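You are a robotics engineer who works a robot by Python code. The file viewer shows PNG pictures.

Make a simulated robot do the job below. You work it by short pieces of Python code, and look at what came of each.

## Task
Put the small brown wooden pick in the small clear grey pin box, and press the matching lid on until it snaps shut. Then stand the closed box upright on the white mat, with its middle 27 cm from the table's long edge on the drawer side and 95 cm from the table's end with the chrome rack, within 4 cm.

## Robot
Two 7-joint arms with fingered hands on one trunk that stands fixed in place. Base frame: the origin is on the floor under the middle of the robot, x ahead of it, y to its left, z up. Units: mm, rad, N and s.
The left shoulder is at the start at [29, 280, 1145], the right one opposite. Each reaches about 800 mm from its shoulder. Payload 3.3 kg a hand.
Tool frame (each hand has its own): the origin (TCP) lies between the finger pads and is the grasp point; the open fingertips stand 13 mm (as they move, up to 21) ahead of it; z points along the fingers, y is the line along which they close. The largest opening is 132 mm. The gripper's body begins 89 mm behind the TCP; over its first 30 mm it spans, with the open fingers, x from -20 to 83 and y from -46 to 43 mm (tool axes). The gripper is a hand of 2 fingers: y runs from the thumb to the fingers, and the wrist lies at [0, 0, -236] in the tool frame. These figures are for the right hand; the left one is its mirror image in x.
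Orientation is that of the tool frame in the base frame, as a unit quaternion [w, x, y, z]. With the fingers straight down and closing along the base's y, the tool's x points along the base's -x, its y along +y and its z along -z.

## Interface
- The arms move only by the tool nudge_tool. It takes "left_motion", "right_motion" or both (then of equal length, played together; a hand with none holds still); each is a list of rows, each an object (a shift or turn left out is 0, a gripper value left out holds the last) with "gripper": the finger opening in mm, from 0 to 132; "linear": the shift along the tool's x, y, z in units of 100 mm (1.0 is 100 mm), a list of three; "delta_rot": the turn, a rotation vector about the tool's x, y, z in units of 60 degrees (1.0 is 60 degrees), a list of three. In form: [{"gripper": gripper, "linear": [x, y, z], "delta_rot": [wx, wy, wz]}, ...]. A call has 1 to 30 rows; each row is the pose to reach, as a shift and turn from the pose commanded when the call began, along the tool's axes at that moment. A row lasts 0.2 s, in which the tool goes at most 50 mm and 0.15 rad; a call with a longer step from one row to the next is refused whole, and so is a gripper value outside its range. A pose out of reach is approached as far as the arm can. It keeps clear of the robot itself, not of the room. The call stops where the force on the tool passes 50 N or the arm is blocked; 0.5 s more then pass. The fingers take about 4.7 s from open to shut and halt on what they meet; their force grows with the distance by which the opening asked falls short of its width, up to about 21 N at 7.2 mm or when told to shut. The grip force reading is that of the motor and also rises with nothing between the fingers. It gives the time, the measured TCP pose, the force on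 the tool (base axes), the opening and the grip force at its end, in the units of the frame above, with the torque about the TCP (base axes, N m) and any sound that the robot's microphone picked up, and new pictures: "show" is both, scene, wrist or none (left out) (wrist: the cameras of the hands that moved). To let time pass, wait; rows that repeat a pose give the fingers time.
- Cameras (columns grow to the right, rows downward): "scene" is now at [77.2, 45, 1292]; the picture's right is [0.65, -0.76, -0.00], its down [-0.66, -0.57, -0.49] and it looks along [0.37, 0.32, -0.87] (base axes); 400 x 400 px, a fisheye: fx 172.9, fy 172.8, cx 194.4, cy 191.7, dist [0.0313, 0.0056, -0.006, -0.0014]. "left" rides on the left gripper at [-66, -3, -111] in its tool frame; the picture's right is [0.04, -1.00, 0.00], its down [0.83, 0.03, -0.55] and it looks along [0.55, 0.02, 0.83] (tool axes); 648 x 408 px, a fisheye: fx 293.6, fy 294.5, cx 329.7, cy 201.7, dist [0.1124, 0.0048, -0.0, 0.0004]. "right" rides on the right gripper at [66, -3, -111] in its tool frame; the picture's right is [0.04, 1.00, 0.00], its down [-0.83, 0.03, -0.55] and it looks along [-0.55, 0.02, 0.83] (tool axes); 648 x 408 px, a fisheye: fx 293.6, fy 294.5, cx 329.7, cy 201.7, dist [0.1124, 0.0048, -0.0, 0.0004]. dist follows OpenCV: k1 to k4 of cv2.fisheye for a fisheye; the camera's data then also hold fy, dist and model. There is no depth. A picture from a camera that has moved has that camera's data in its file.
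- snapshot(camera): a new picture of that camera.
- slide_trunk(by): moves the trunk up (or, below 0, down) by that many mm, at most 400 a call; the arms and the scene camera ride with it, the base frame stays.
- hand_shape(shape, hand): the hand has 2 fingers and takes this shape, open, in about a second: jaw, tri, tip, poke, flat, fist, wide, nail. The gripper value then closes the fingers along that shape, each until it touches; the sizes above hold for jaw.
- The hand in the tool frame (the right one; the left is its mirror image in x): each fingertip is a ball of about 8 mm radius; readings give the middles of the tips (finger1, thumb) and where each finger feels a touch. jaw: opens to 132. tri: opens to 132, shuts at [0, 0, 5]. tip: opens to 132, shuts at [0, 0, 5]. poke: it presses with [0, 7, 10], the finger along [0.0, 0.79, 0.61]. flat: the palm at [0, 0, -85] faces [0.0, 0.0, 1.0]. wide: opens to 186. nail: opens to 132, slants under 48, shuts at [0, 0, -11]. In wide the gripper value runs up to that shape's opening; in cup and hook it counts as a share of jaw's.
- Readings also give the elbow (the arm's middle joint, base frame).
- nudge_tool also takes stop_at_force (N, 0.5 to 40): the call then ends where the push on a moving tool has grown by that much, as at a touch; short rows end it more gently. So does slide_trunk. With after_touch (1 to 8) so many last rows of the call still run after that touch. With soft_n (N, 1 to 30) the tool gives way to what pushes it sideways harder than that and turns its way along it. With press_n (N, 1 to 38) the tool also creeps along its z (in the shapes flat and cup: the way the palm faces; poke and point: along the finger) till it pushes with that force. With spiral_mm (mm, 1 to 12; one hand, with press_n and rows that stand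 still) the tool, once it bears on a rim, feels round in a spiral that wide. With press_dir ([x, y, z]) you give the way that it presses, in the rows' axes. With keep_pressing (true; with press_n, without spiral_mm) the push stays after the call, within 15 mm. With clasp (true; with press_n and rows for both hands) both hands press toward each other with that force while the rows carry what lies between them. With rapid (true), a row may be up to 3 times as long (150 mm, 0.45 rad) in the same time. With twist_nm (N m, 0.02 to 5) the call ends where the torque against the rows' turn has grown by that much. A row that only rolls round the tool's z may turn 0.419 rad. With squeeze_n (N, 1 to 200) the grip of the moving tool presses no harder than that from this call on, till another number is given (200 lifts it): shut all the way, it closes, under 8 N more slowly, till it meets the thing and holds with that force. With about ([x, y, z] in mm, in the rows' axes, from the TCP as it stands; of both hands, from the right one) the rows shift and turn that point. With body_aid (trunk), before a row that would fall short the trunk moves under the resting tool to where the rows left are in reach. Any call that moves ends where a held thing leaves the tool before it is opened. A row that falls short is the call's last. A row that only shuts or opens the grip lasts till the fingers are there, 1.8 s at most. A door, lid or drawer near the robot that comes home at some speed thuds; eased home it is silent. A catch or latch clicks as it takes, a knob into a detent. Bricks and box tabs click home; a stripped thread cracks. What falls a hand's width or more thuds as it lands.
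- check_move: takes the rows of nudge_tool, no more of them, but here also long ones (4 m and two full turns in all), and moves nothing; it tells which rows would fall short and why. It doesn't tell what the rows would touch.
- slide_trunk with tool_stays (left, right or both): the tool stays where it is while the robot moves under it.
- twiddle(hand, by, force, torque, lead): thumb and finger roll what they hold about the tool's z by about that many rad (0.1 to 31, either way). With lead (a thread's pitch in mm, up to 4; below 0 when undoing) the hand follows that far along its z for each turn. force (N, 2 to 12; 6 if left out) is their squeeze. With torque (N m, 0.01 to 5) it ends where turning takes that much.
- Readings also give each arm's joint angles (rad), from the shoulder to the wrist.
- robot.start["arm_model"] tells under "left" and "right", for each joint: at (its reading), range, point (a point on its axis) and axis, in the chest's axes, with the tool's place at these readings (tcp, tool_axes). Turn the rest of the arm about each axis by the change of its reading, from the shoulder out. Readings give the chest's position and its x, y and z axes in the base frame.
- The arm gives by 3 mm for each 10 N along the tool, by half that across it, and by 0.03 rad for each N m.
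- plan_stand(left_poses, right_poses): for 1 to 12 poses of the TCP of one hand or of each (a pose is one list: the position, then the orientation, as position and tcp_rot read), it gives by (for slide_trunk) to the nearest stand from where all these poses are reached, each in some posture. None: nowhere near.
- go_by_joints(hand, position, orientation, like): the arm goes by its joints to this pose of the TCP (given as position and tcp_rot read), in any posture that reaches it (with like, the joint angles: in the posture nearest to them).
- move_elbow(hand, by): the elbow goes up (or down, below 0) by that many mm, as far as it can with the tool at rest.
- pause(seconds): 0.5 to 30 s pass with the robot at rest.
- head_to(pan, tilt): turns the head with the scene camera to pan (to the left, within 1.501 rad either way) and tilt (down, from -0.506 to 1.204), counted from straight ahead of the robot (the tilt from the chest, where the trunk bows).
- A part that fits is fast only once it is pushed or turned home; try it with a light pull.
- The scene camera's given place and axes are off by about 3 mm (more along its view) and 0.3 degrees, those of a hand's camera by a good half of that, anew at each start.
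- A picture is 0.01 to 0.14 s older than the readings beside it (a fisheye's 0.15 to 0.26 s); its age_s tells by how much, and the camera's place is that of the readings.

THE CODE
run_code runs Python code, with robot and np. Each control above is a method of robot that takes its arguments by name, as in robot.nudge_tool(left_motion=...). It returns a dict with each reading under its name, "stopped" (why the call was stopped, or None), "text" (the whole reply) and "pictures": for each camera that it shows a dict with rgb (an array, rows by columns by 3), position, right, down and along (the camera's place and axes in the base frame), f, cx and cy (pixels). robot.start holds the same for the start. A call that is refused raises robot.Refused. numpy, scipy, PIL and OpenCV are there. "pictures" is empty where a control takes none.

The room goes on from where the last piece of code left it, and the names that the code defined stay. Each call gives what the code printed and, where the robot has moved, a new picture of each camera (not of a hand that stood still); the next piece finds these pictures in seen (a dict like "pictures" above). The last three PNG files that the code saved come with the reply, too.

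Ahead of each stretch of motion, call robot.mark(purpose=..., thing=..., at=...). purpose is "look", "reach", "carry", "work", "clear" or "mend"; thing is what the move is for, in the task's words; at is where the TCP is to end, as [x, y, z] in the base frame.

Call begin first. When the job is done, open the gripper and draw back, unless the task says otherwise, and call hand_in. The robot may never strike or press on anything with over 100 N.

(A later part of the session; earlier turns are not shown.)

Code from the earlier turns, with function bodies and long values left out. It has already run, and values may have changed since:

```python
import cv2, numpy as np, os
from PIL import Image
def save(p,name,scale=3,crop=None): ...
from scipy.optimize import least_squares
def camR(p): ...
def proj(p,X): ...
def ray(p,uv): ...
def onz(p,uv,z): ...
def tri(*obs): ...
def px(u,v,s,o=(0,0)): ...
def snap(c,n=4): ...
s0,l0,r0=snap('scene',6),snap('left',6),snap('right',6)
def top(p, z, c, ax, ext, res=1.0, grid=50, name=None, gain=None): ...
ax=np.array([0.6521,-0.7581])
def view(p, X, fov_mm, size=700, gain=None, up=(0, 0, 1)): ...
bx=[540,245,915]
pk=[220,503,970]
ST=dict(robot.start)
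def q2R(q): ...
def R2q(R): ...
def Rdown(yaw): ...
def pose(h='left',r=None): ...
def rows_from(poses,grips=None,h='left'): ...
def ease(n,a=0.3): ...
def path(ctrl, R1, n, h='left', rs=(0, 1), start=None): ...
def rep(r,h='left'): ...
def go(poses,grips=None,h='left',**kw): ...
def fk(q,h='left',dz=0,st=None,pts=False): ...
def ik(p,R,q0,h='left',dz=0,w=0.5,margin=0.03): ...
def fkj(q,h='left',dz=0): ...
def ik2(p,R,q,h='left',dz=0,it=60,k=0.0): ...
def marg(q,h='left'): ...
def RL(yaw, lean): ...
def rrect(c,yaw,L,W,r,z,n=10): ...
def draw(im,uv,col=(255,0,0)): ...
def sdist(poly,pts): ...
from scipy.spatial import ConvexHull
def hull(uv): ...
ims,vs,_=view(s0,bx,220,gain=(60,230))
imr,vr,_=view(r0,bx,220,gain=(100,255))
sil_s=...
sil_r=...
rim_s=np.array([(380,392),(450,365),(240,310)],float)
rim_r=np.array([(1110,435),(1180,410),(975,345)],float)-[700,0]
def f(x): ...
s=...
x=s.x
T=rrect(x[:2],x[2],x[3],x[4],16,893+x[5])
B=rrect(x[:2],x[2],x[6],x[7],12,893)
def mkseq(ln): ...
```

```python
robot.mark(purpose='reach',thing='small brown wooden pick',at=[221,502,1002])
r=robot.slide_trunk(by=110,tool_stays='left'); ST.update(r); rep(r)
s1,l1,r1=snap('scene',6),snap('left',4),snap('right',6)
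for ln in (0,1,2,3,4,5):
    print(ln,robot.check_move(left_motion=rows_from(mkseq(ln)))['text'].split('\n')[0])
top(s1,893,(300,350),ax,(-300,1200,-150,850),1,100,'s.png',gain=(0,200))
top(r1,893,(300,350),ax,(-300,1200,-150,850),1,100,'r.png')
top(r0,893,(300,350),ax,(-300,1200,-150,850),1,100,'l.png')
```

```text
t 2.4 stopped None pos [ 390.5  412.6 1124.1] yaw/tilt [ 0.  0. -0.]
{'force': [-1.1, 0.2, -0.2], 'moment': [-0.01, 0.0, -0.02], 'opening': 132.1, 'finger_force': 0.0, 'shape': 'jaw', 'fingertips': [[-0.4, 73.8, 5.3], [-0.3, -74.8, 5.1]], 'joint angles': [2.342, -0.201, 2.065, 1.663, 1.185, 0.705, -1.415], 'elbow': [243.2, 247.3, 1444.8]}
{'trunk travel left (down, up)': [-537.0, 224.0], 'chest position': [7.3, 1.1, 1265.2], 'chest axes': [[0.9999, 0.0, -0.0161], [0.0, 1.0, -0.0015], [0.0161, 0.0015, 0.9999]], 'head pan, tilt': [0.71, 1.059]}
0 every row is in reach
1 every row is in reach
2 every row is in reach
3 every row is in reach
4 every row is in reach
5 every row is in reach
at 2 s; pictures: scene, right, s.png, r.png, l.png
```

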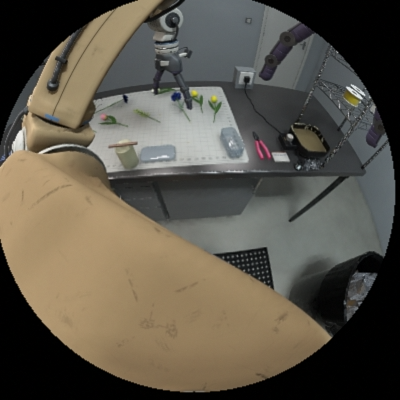

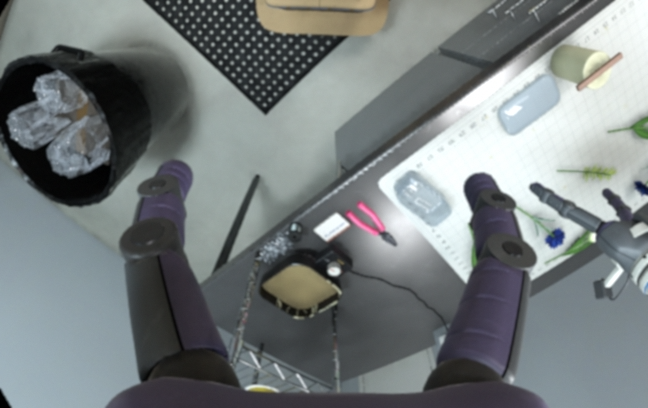

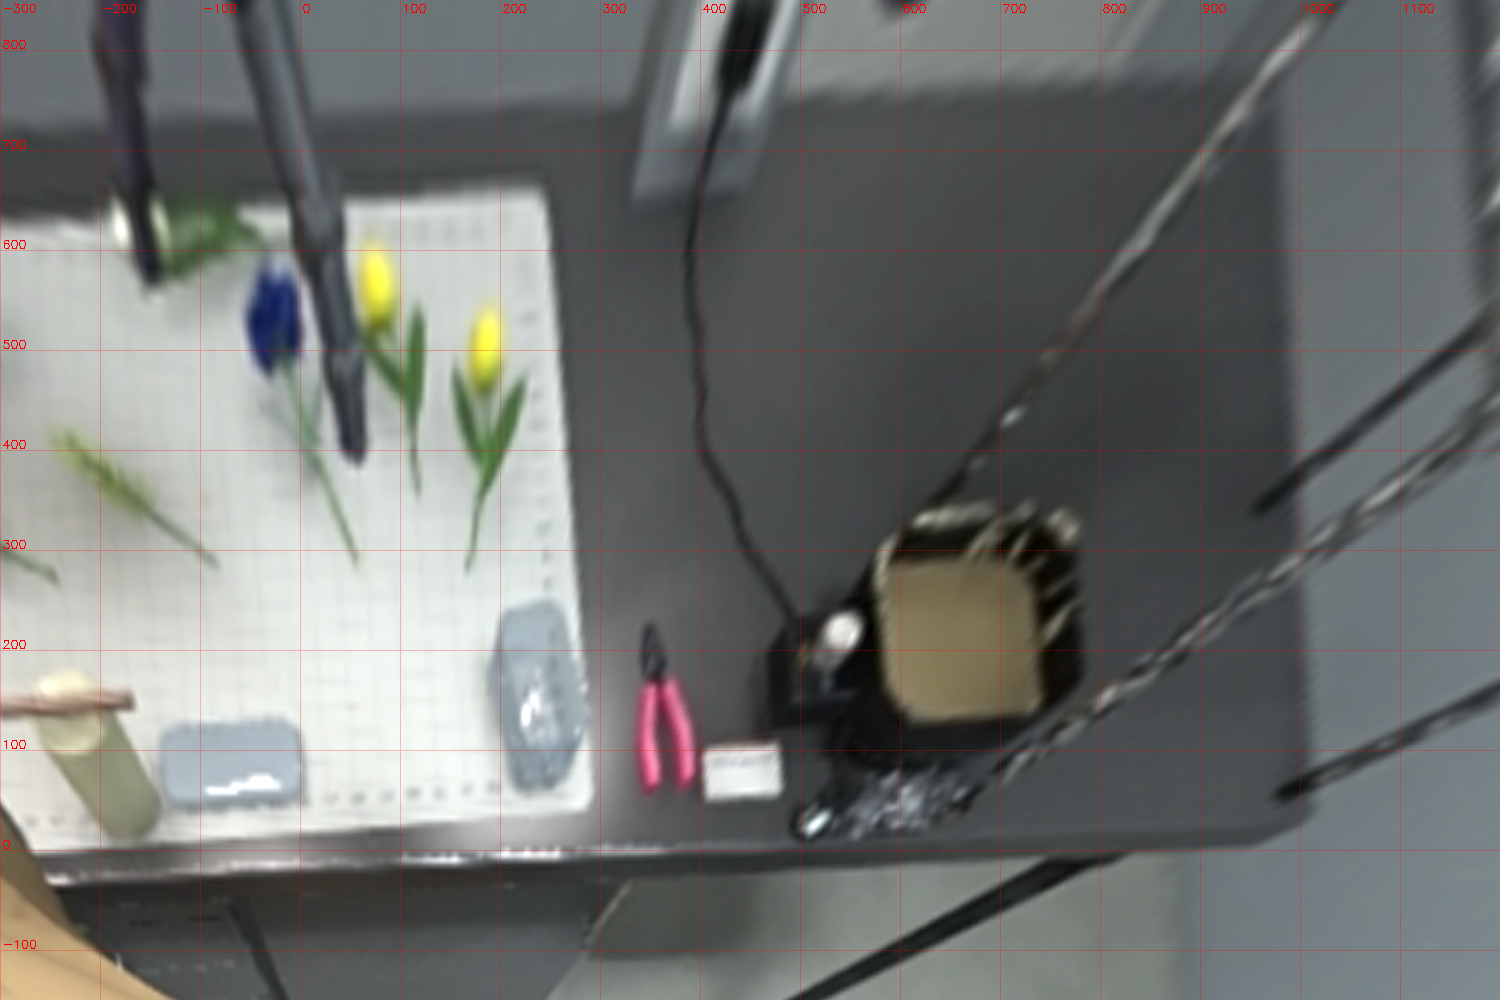

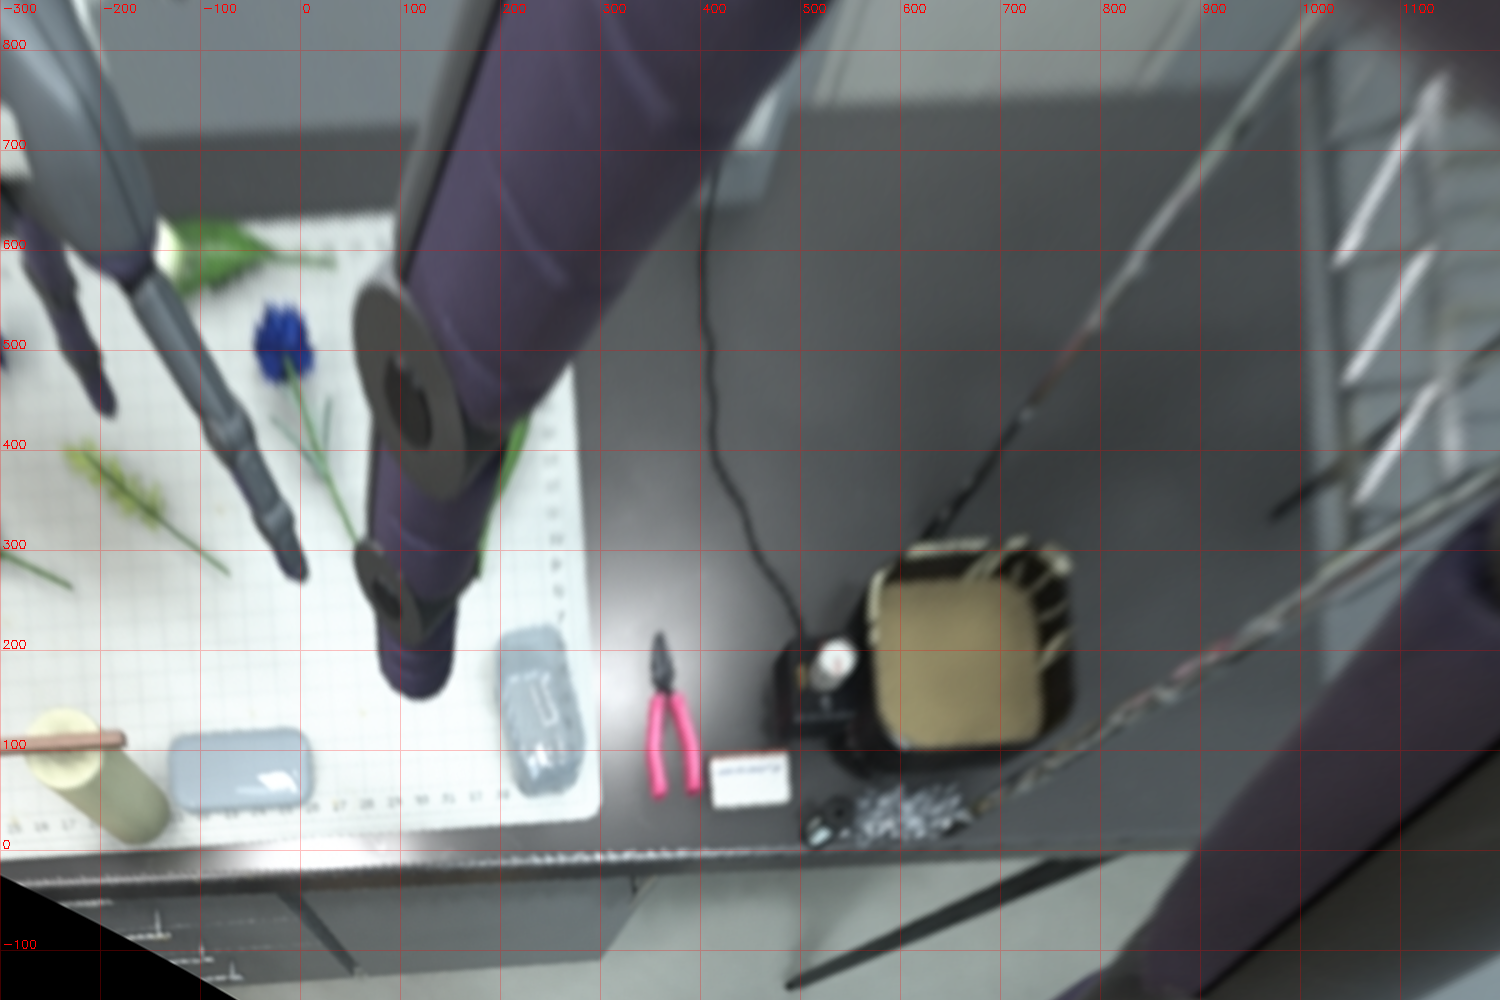

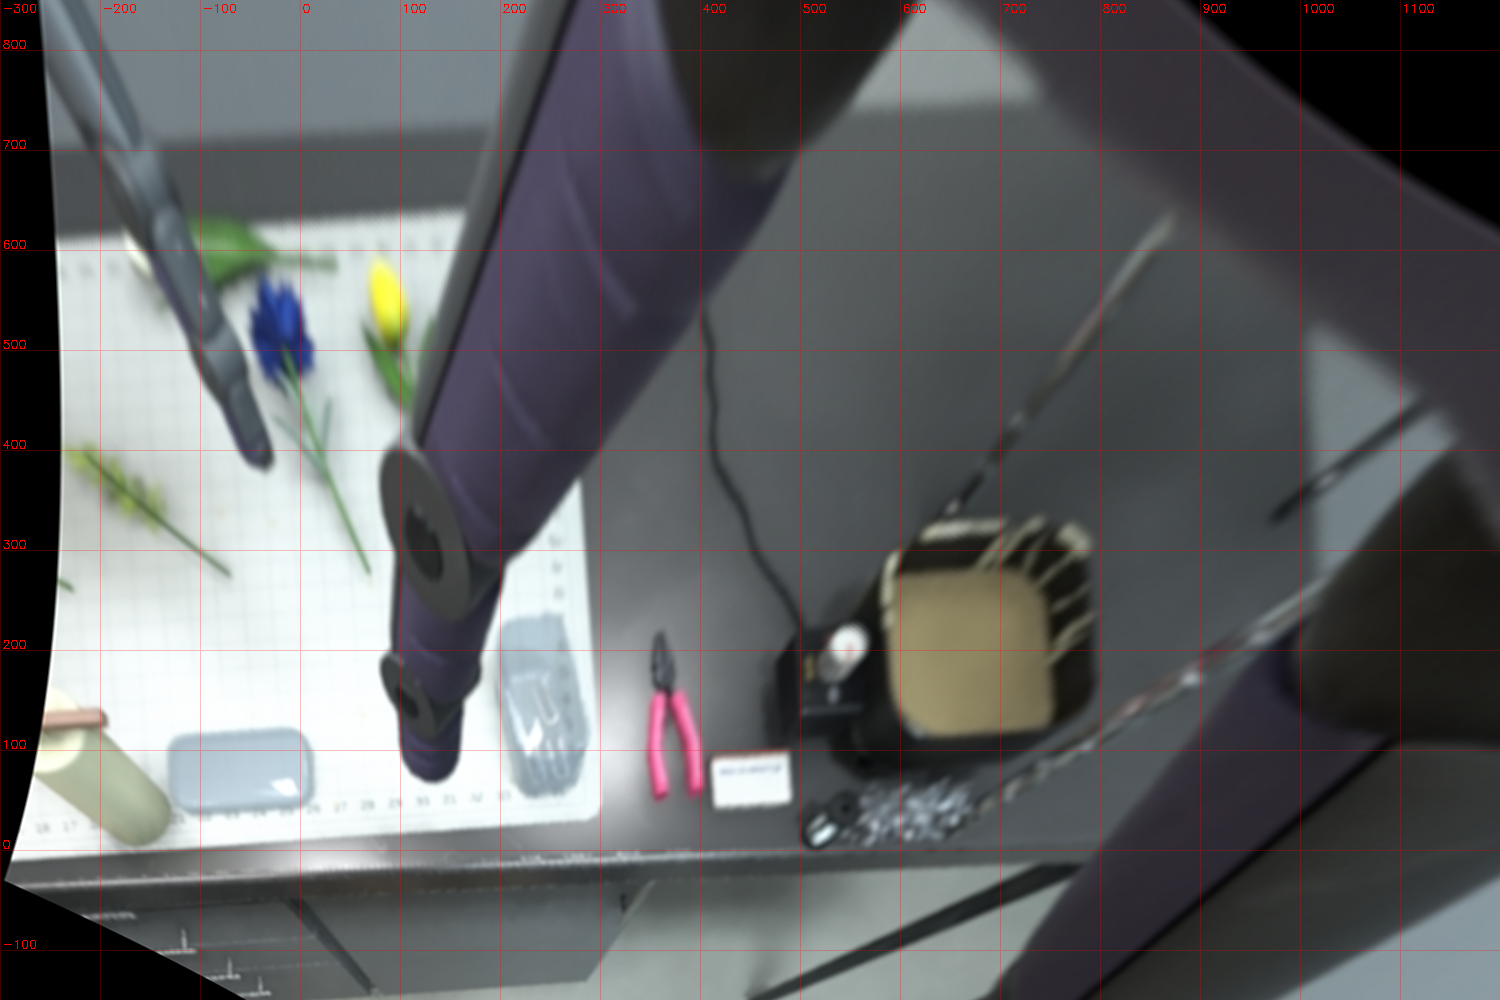

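```python
LN=2
robot.mark(purpose='reach',thing='small brown wooden pick',at=[221,502,1002])
r=go(path([[270,480,1115],[221.5,502,1090],[221.5,502,1042]],RL(135.5,LN),22),30)
l2,s2,r2=snap('left',5),snap('scene',5),snap('right',5)
save(l2,'l.png',2.5)
Image.fromarray(np.hstack([view(s2,[221,502,1040],260,700)[0],view(r2,[221,502,1040],260,700)[0]])).save('s.png')
```

```text
t 7.6 stopped None pos [ 218.8  501.2 1040.4] yaw/tilt [135.17   1.22   1.25]
{'force': [0.5, 0.2, 0.6], 'moment': [-0.04, 0.02, -0.04], 'opening': 29.8, 'finger_force': 0.1, 'shape': 'jaw', 'fingertips': [[-0.3, 22.8, 5.4], [0.2, -24.6, 4.6]], 'joint angles': [2.349, 0.024, 1.909, 2.246, 0.784, 0.389, 0.059], 'elbow': [237.6, 313.3, 1448.9]}
{"left joints allow a turn about the tool's z of": [3.142, -2.967], 'trunk travel left (down, up)': [-537.0, 224.0], 'chest position': [7.2, 1.1, 1265.0], 'chest axes': [[0.9999, 0.0, -0.0155], [0.0, 1.0, -0.0019], [0.0155, 0.0019, 0.9999]], 'head pan, tilt': [0.71, 1.059]}
at 8 s; pictures: scene, left, l.png, s.png
```

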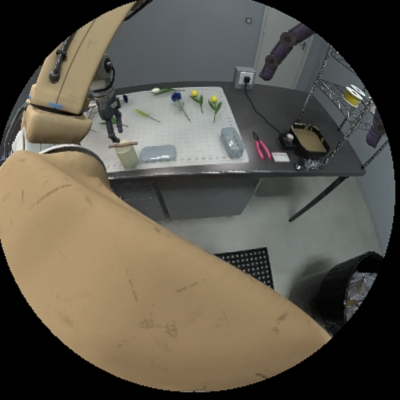

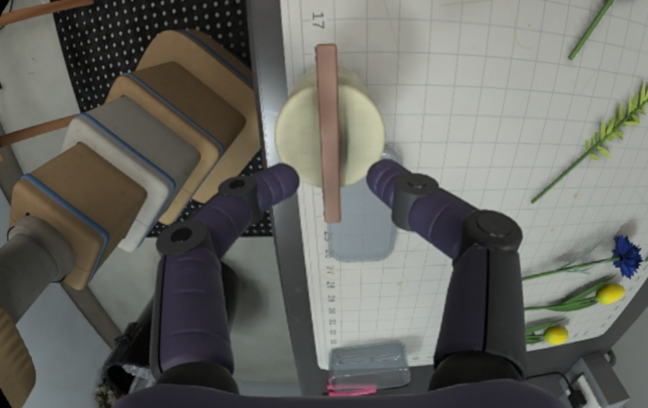

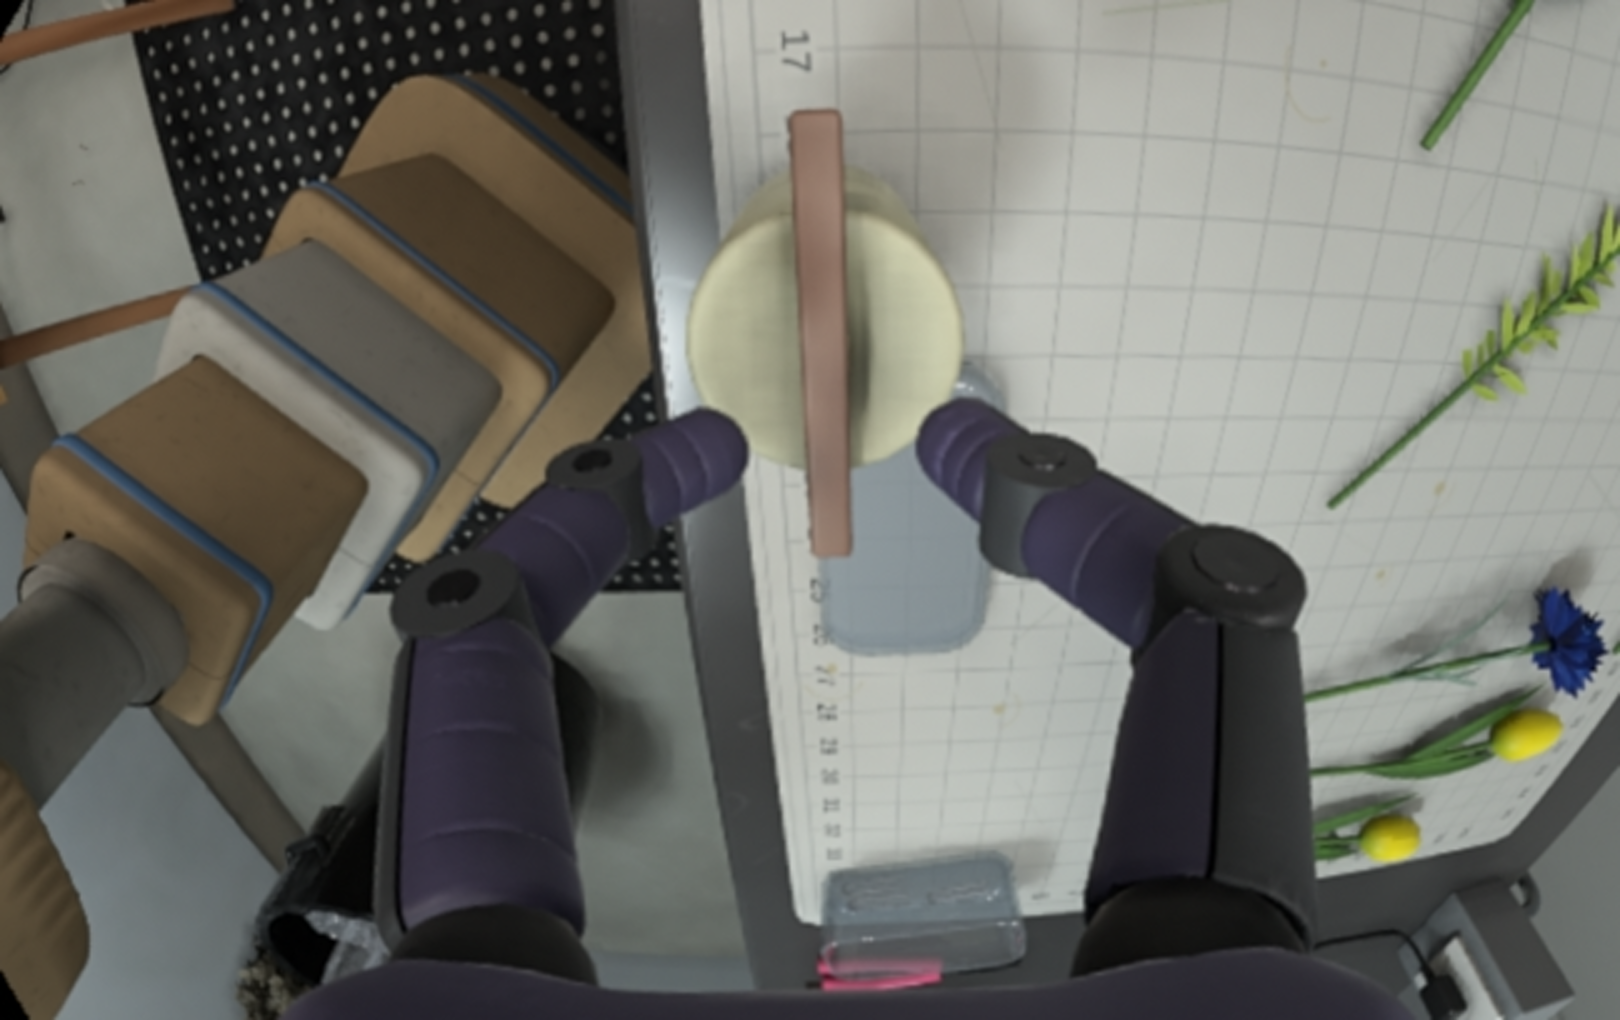

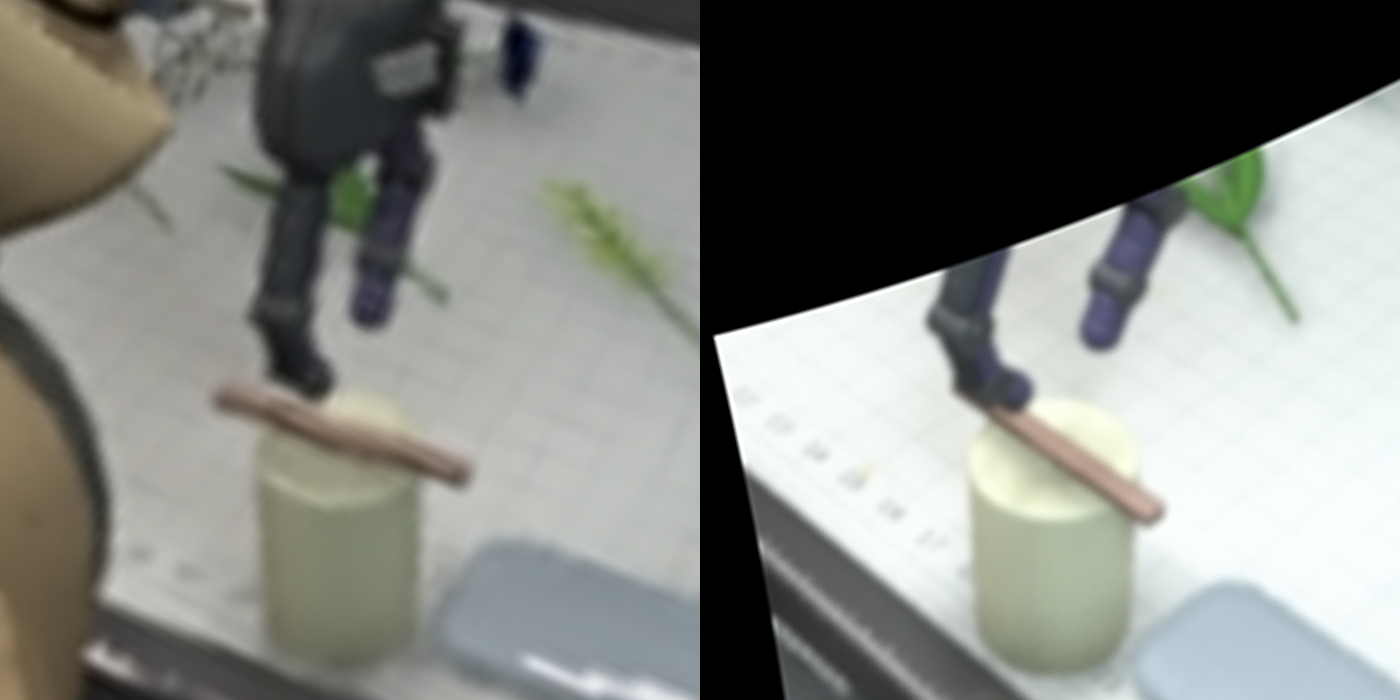

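```python
def intool(p,uv,x=-10,st=None):
    P,R=pose('left',st); o=R.inv().apply(p['position']-P); d=R.inv().apply(ray(p,uv)); return o+d*(x-o[0])/d[0]
for nm,uv,x in [('f mid',(452,586),-13),('f dist',(591,460),-11),('t mid',(1237,565),-14),('t dist',(1042,457),-12),('f tip',(706,450),0),('t tip',(960,443),0),('f mid out',(392,607),-13),('t mid out',(1305,590),-14),('f dist out',(546,470),-11),('t dist out',(1096,465),-12)]:
    print(nm,intool(l2,px(*uv,2.5),x))
im,vp,inv=view(l0,pk,200,600)
A=[inv(u-1200,v) for u,v in [(1411,362),(1440,371),(1549,145),(1571,150)]]
Bq=[px(813,555,2.5),px(852,554,2.5),px(792,112,2.5),px(841,111,2.5)]
for a,b in zip(A,Bq): print(tri((l0,a),(l2,b)),onz(l2,b,996))
print('stem',tri((l0,px(436,89,2.5)),(l2,px(1329,506,2.5))),tri((l0,px(308,342,2.5)),(l2,px(1426,149,2.5))))
print('spot',tri((l0,px(861,83,2.5)),(l2,px(999,709,2.5))),tri((l0,px(322,13,2.5)),(l2,px(1440,488,2.5))),tri((l0,px(314,451,2.5)),(l2,px(1323,63,2.5))))
save(l2,'l.png',6,(260,30,420,270))
save(l2,'r.png',10,(310,325,430,405))
```

```text
f mid [-13.    43.8  -48.24]
f dist [-11.    35.3  -15.84]
t mid [-14.   -47.88 -50.49]
t dist [-12.   -31.95 -21.6 ]
f tip [ 0.   21.57  5.65]
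t tip [  0.   -24.87   4.85]
f mid out [-13.    50.23 -52.04]
t mid out [-14.   -54.12 -55.56]
f dist out [-11.    41.89 -18.28]
t dist out [-12.   -39.25 -24.26]
(array([253.81, 460.98, 993.49]), [array([1. , 0.6]), array([ 1.7, -0.7])]) [252.16 461.16 996.  ]
(array([260.83, 467.98, 993.93]), [array([0.5, 0.3]), array([ 0.9, -0.3])]) [259.51 468.4  996.  ]
(array([176.74, 538.04, 993.07]), [array([0.5, 0.2]), array([ 1.2, -0.4])]) [176.47 537.63 996.  ]
(array([183.54, 544.26, 993.99]), [array([-0.1, -0. ]), array([-0.3,  0.1])]) [183.52 544.41 996.  ]
stem (array([461.41, 587.7 , 892.16]), [array([-0.6, -0.1]), array([-0.6,  0.1])]) (array([347.18, 700.25, 892.33]), [array([-0.8,  0.1]), array([-1.1,  0.3])])
spot (array([444.82, 395.34, 887.75]), [array([0., 0.]), array([ 0., -0.])]) (array([506.  , 640.52, 888.85]), [array([-0.5, -0. ]), array([-0.5,  0. ])]) (array([290.58, 685.46, 914.4 ]), [array([10.7, -0.3]), array([17.4, -3.7])])
at 8 s; pictures: l.png, r.png
```

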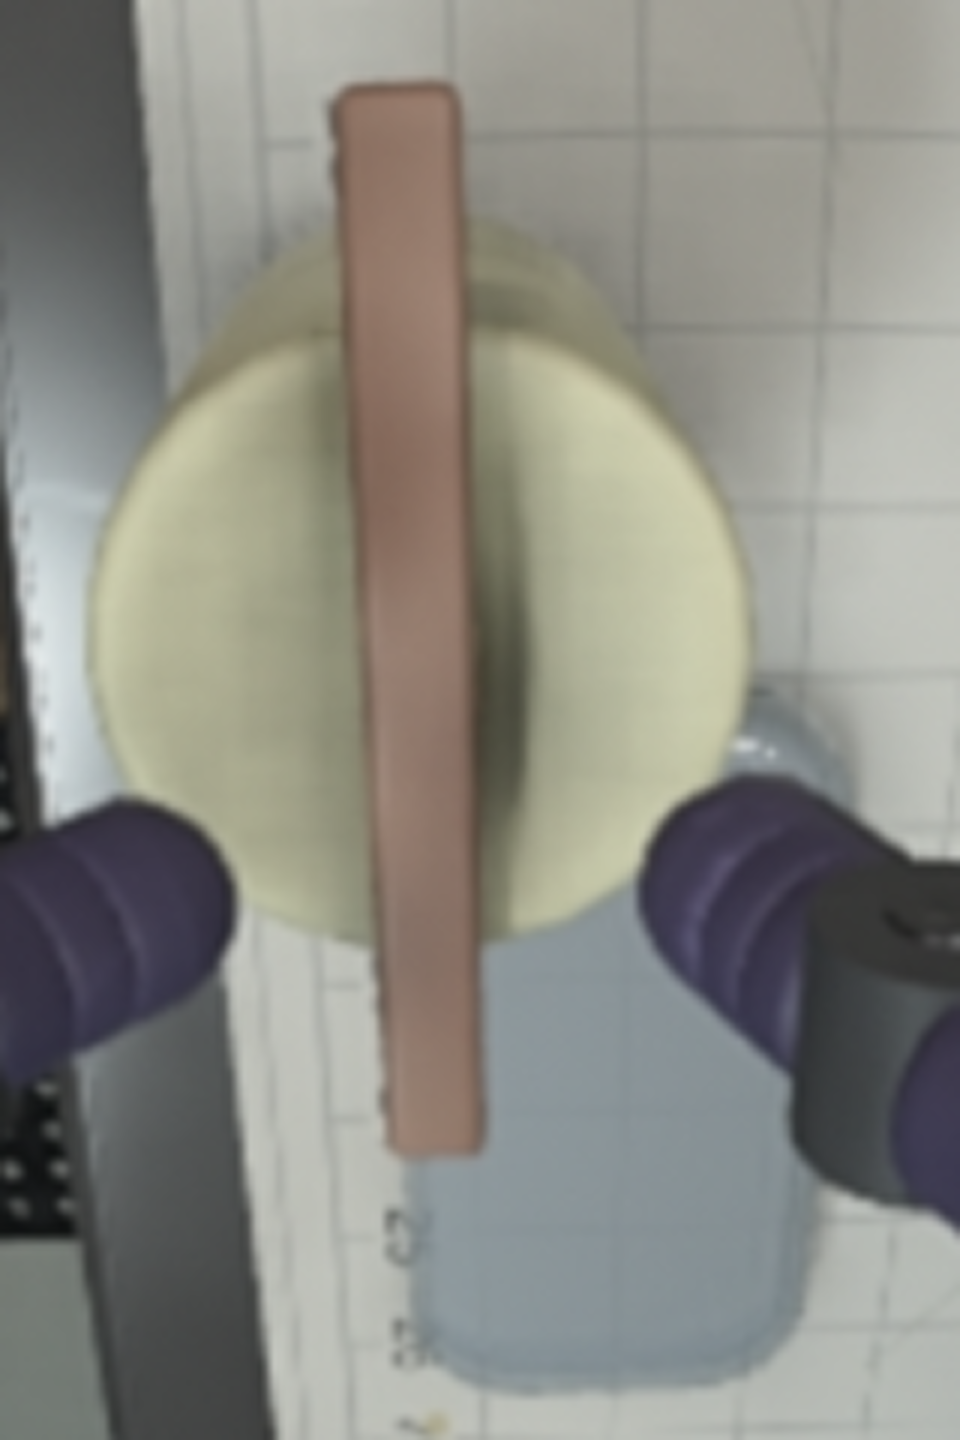

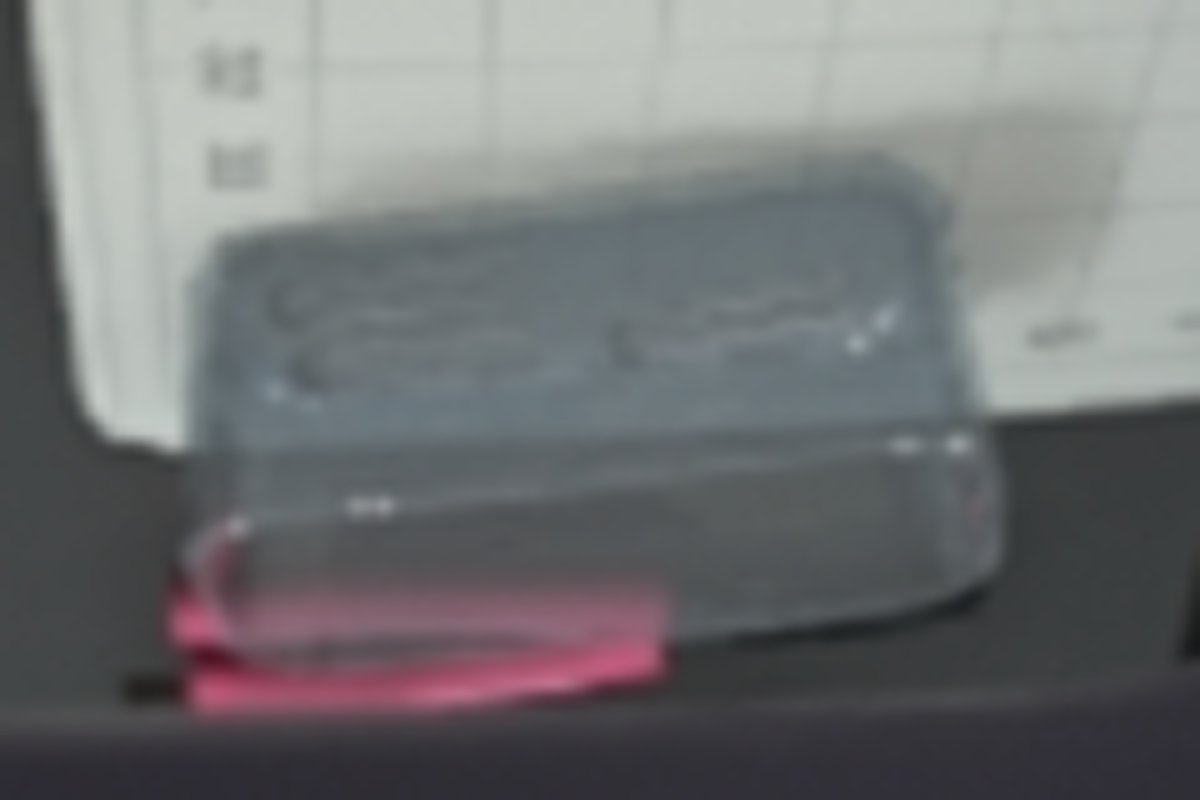

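```python
cc=onz(l2,np.array([px(u,v,6,(260,30)) for u,v in [(88,640),(750,630),(330,340),(500,335),(350,945),(520,940),(160,440),(670,430)]]),988)[:,:2]
s=least_squares(lambda x:np.linalg.norm(cc-x[:2],axis=1)-x[2],[220,500,32]); print('candle',s.x); CAND=s.x
e1=np.array([257.3,464.5]); e2=np.array([180.1,541.2]); u=(e2-e1)/np.linalg.norm(e2-e1)
ball=np.r_[e1+u*10.5,991.0]; print(ball,np.linalg.norm(ball[:2]-CAND[:2]))
Rg=RL(135.2,9); G=ball-Rg.apply([0,-1.4,5]); print(G)
ub=np.array([np.cos(np.radians(54.5)),np.sin(np.radians(54.5)),0]); BC=np.array([545,253,0.])
chk=[(G,Rg),(G+[0,0,30],Rg),([400,400,1030],RL(95,0)),(BC-36*ub+[0,0,1000],RL(54.5,-10)),(BC-36*ub+[0,0,935],RL(54.5,-12))]
print(robot.check_move(left_motion=rows_from(chk))['text'])
```

```text
candle [218.04 502.43  32.91]
[249.85 471.9  991.  ] 44.09252083845622
[249.42 470.36 995.94]
left hand would fall short: row 4, 5 (row 4: joint 3 at its end (1 is at the shoulder); short by 32.0 mm and 0.105 rad; another posture of the arm reaches the last pose; with body_aid the robot looks for a place from which the rows are in reach)
left fingertips at the last pose, as now bent (base frame): [[508.0, 238.0, 929.0], [546.0, 211.0, 929.0]]
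at 8 s; pictures: scene
```

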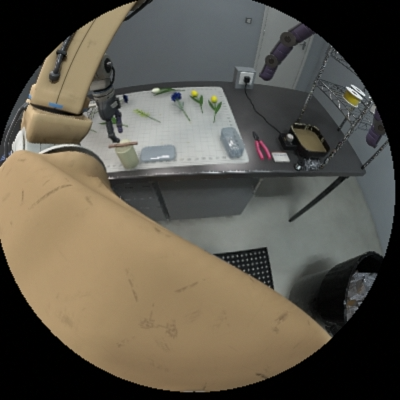

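```python
ZM=888.0
def njac(f,h=.05): return lambda x:np.array([(f(x+e*h)-f(x-e*h))/(2*h) for e in np.eye(len(x))]).T
sil_l=np.array([px(u,v,10,(310,325)) for u,v in [(225,238),(500,200),(860,152),(945,200),(975,400),(1003,540),(900,618),(700,643),(186,550),(188,400),(192,285)]])
rim_l=np.array([px(u,v,10,(310,325)) for u,v in [(370,504),(620,476),(900,443)]])
def f(x):
    T=rrect(x[:2],x[2],x[3],x[4],16,ZM+x[5]); B=rrect(x[:2],x[2],x[6],x[7],12,ZM+1)
    o=x[8:10];o2=x[10:12]
    return np.r_[sdist(hull(vs(np.r_[T,B]))+o,sil_s),sdist(hull(vr(np.r_[T,B]))+o2,sil_r),sdist(vs(T)+o,rim_s),sdist(vr(T)+o2,rim_r),o*.15,o2*.25,8*sdist(hull(proj(l2,np.r_[T,B])),sil_l),8*sdist(proj(l2,T),rim_l)]
s=least_squares(f,[545,250,53,132,65,55,120,58,0,0,0,0],jac=njac(f)); print(s.x,np.abs(s.fun).mean()); BX=s.x
BC=np.r_[BX[:2],0]; by=BX[2]; ub=np.array([np.cos(np.radians(by)),np.sin(np.radians(by)),0])
for la,lb in [(12,-8),(14,-6),(16,-5)]:
    Rg=RL(135.2,la); G=ball-Rg.apply([0,-1.4,5])
    chk=[(G,Rg),(G+[0,0,30],Rg),([400,400,1030],RL(95,(la+lb)/2)),(BC-36*ub+[0,0,1000],RL(by,lb+3)),(BC-36*ub+[0,0,930],RL(by,lb))]
    print(la,lb,robot.check_move(left_motion=rows_from(chk))['text'].split('\n')[0])
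```

```text
[542.2  247.25  54.22 126.66  63.17  53.82 125.86  57.5  -28.06 -11.61   3.65  -3.84] 2.6326535185209043
12 -8 left hand would fall short: row 4, 5 (row 4: joint 3 at its end (1 is at the shoulder); short by 9.0 mm and 0.035 rad; another posture of the arm reaches the last pose; with body_aid the robot looks for a place from which the rows are in reach)
14 -6 left hand would fall short: row 5 (row 5: joint 3 at its end (1 is at the shoulder); short by 23.0 mm and 0.017 rad; another posture of the arm reaches the last pose; with body_aid the robot looks for a place from which the rows are in reach)
16 -5 every row is in reach
at 8 s; pictures: scene
```

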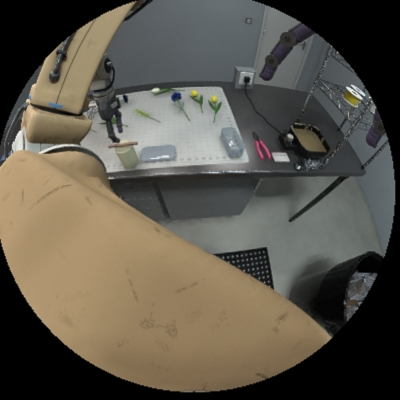

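```python
for la,lb in [(19,-4),(19,-2),(19,0)]:
    Rg=RL(135.2,la); G=ball-Rg.apply([0,-1.4,5])
    chk=[(G,Rg),(G+[0,0,30],Rg),([400,400,1030],RL(95,(la+lb)/2)),(BC-36*ub+[0,0,1000],RL(by,lb)),(BC-36*ub+[0,0,930],RL(by,lb))]
    print(la,lb,robot.check_move(left_motion=rows_from(chk))['text'].split('\n')[0])
robot.mark(purpose='reach',thing='small brown wooden pick',at=G.tolist())
r=go(path([G+[0,0,35],G],Rg,9),22)
l3=snap('left',4); s3=snap('scene',4); r3=snap('right',4)
print(G)
save(l3,'l.png',4,(200,0,460,280))
Image.fromarray(np.hstack([view(s3,ball,200,600)[0],view(r3,ball,200,600)[0]])).save('s.png')
```

```text
19 -4 every row is in reach
19 -2 every row is in reach
19 0 left hand would fall short: row 4, 5 (row 4: the arm would meet the robot's body; short by 124.0 mm and 0.419 rad; another posture of the arm reaches the last pose; with body_aid the robot looks for a place from which the rows are in reach)
t 9.7 stopped None pos [252.4 468.7 995.6] yaw/tilt [133.89  13.55  13.93]
{'force': [0.0, 0.2, -0.7], 'moment': [-0.01, -0.03, -0.02], 'opening': 21.0, 'finger_force': 0.1, 'shape': 'jaw', 'fingertips': [[0.6, 19.5, 6.9], [-0.2, -20.1, 4.6]], 'joint angles': [2.093, -0.297, 2.14, 2.15, 0.675, 0.374, 0.508], 'elbow': [279.0, 219.6, 1384.2]}
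{"left joints allow a turn about the tool's z of": [1.92, -2.618], 'trunk travel left (down, up)': [-537.0, 224.0], 'chest position': [7.0, 0.9, 1264.2], 'chest axes': [[0.9999, 0.0, -0.0159], [0.0, 1.0, -0.0014], [0.0159, 0.0014, 0.9999]], 'head pan, tilt': [0.71, 1.059]}
[250.02 469.76 995.73]
at 10 s; pictures: scene, left, l.png, s.png
```

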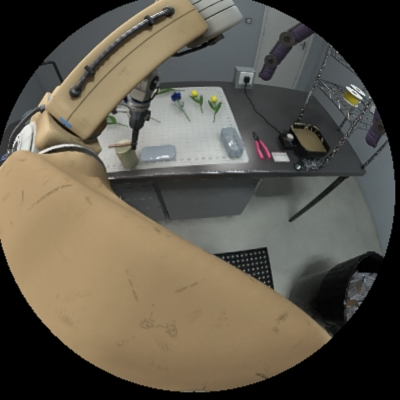

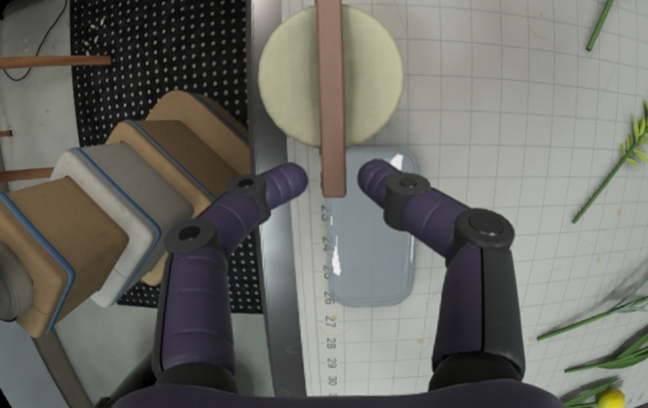

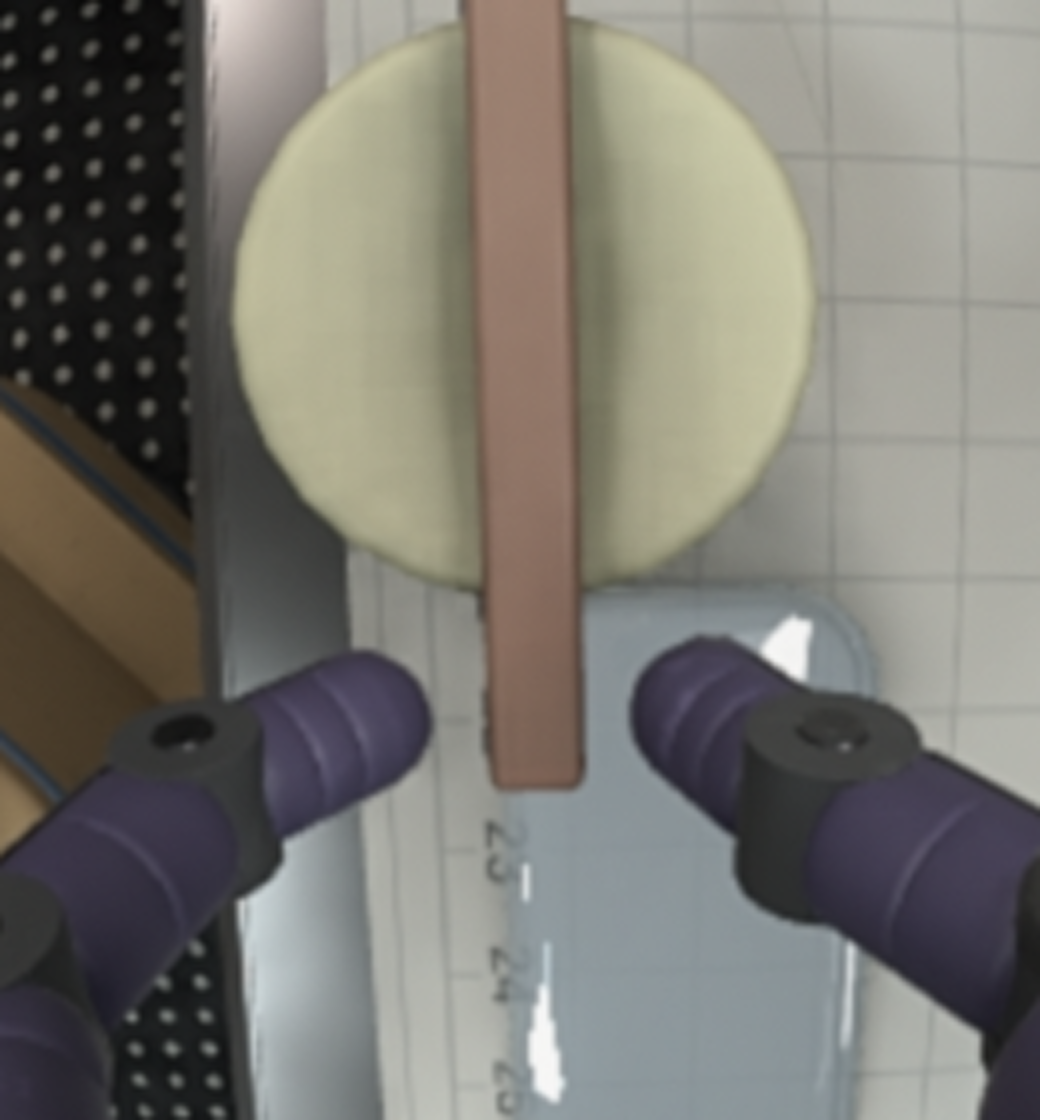

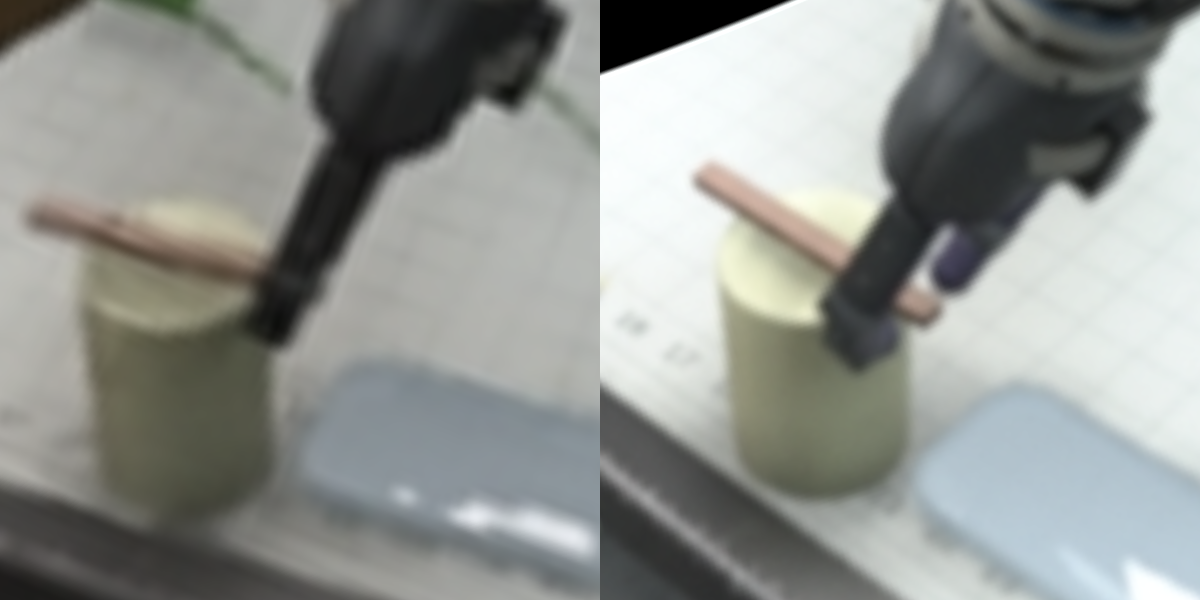

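```python
C3=[px(493,790,4,(200,0)),px(584,788,4,(200,0))]
for a,b,c in zip(A,Bq,C3): print(tri((l0,a),(l3,c)),tri((l2,b),(l3,c)))
P,R=pose()
print([P+R.apply(t) for t in ST['left_fingertips']])
cc=onz(l3,np.array([px(u_,v,4,(200,0)) for u_,v in [(233,310),(817,300),(450,20),(600,22),(470,588),(600,583),(300,495),(740,105)]]),988)[:,:2]
s=least_squares(lambda x:np.linalg.norm(cc-x[:2],axis=1)-x[2],[220,500,32]); print('candle',s.x)
im,vp,inv=view(r3,ball,200,600)
tips=np.array([P+R.apply(t) for t in ST['left_fingertips']])
print(vp(tips),vp(np.array([[253.8,461,993.7],[260.8,468,993.7],[176.7,538,993.7]])))
Image.fromarray(view(r3,ball,80,800)[0]).save('s.png')
```

```text
(array([252.97, 461.86, 991.79]), [array([0.4, 0.2]), array([ 1. , -0.5])]) (array([251.74, 462.23, 997.46]), [array([ 0.6, -0. ]), array([-0.9,  0. ])])
(array([260.05, 468.83, 992.47]), [array([0., 0.]), array([ 0.1, -0. ])]) (array([258.86, 469.37, 997.61]), [array([0.4, 0. ]), array([-0.6, -0. ])])
[array([237.53, 456.  , 988.83]), array([265.27, 484.25, 991.39])]
candle [217.74 503.49  32.75]
[[265.67 340.82]
 [342.22 270.1 ]] [[313.99 316.88]
 [333.35 300.47]
 [ 79.81 171.93]]
at 10 s; pictures: s.png
```

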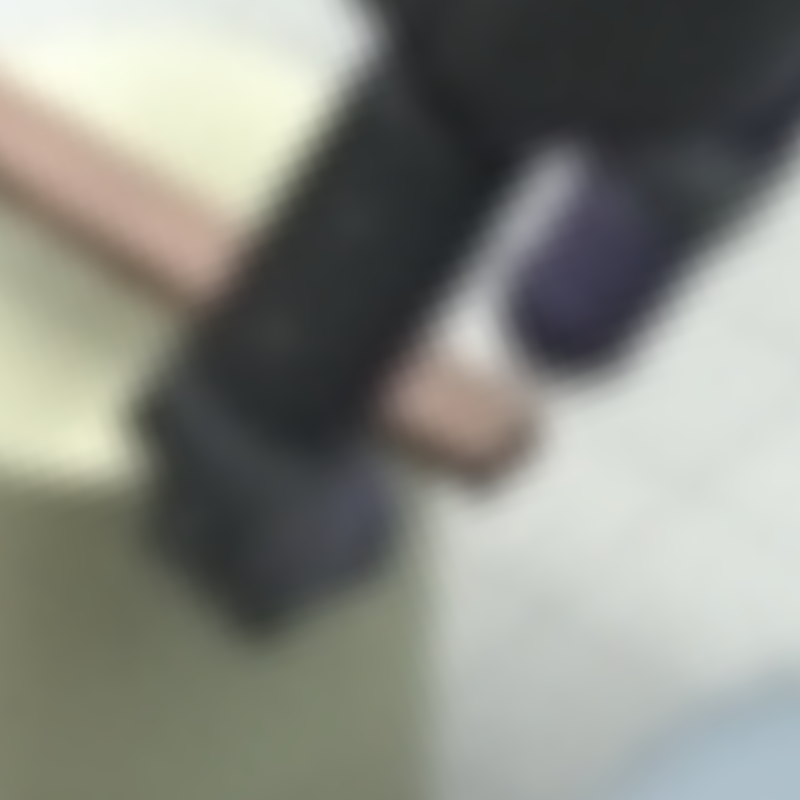

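```python
def still(n,g=None,**kw):
    row={} if g is None else {'gripper':float(g)}
    row['linear']=[0,0,0]
    r=robot.nudge_tool(left_motion=[row]*n,**kw); ST.update(r); rep(r); return r
r=still(1,0,squeeze_n=10)
l4=snap('left',3); save(l4,'l.png',4,(200,0,460,280))
```

```text
t 11.0 stopped None pos [252.4 468.7 995.9] yaw/tilt [133.89  13.55  13.93]
{'force': [0.1, 0.6, 0.3], 'mean force': [0.05, 0.12, -0.09], 'moment': [-0.02, 0.01, -0.02], 'opening': 6.0, 'finger_force': 10.4, 'shape': 'jaw', 'fingertips': [[-0.4, 10.6, 5.5], [0.8, -11.7, 5.0]], 'touch': [[-0.7, 4.7, 5.2], [-0.1, -5.1, 4.5]], 'joint angles': [2.094, -0.297, 2.14, 2.152, 0.677, 0.372, 0.506], 'elbow': [279.0, 219.6, 1384.2]}
{"left joints allow a turn about the tool's z of": [1.92, -2.618], 'trunk travel left (down, up)': [-537.0, 224.0], 'chest position': [7.0, 1.0, 1264.2], 'chest axes': [[0.9999, 0.0, -0.0158], [0.0, 1.0, -0.0014], [0.0158, 0.0014, 0.9999]], 'head pan, tilt': [0.71, 1.059]}
at 11 s; pictures: scene, left, l.png
```

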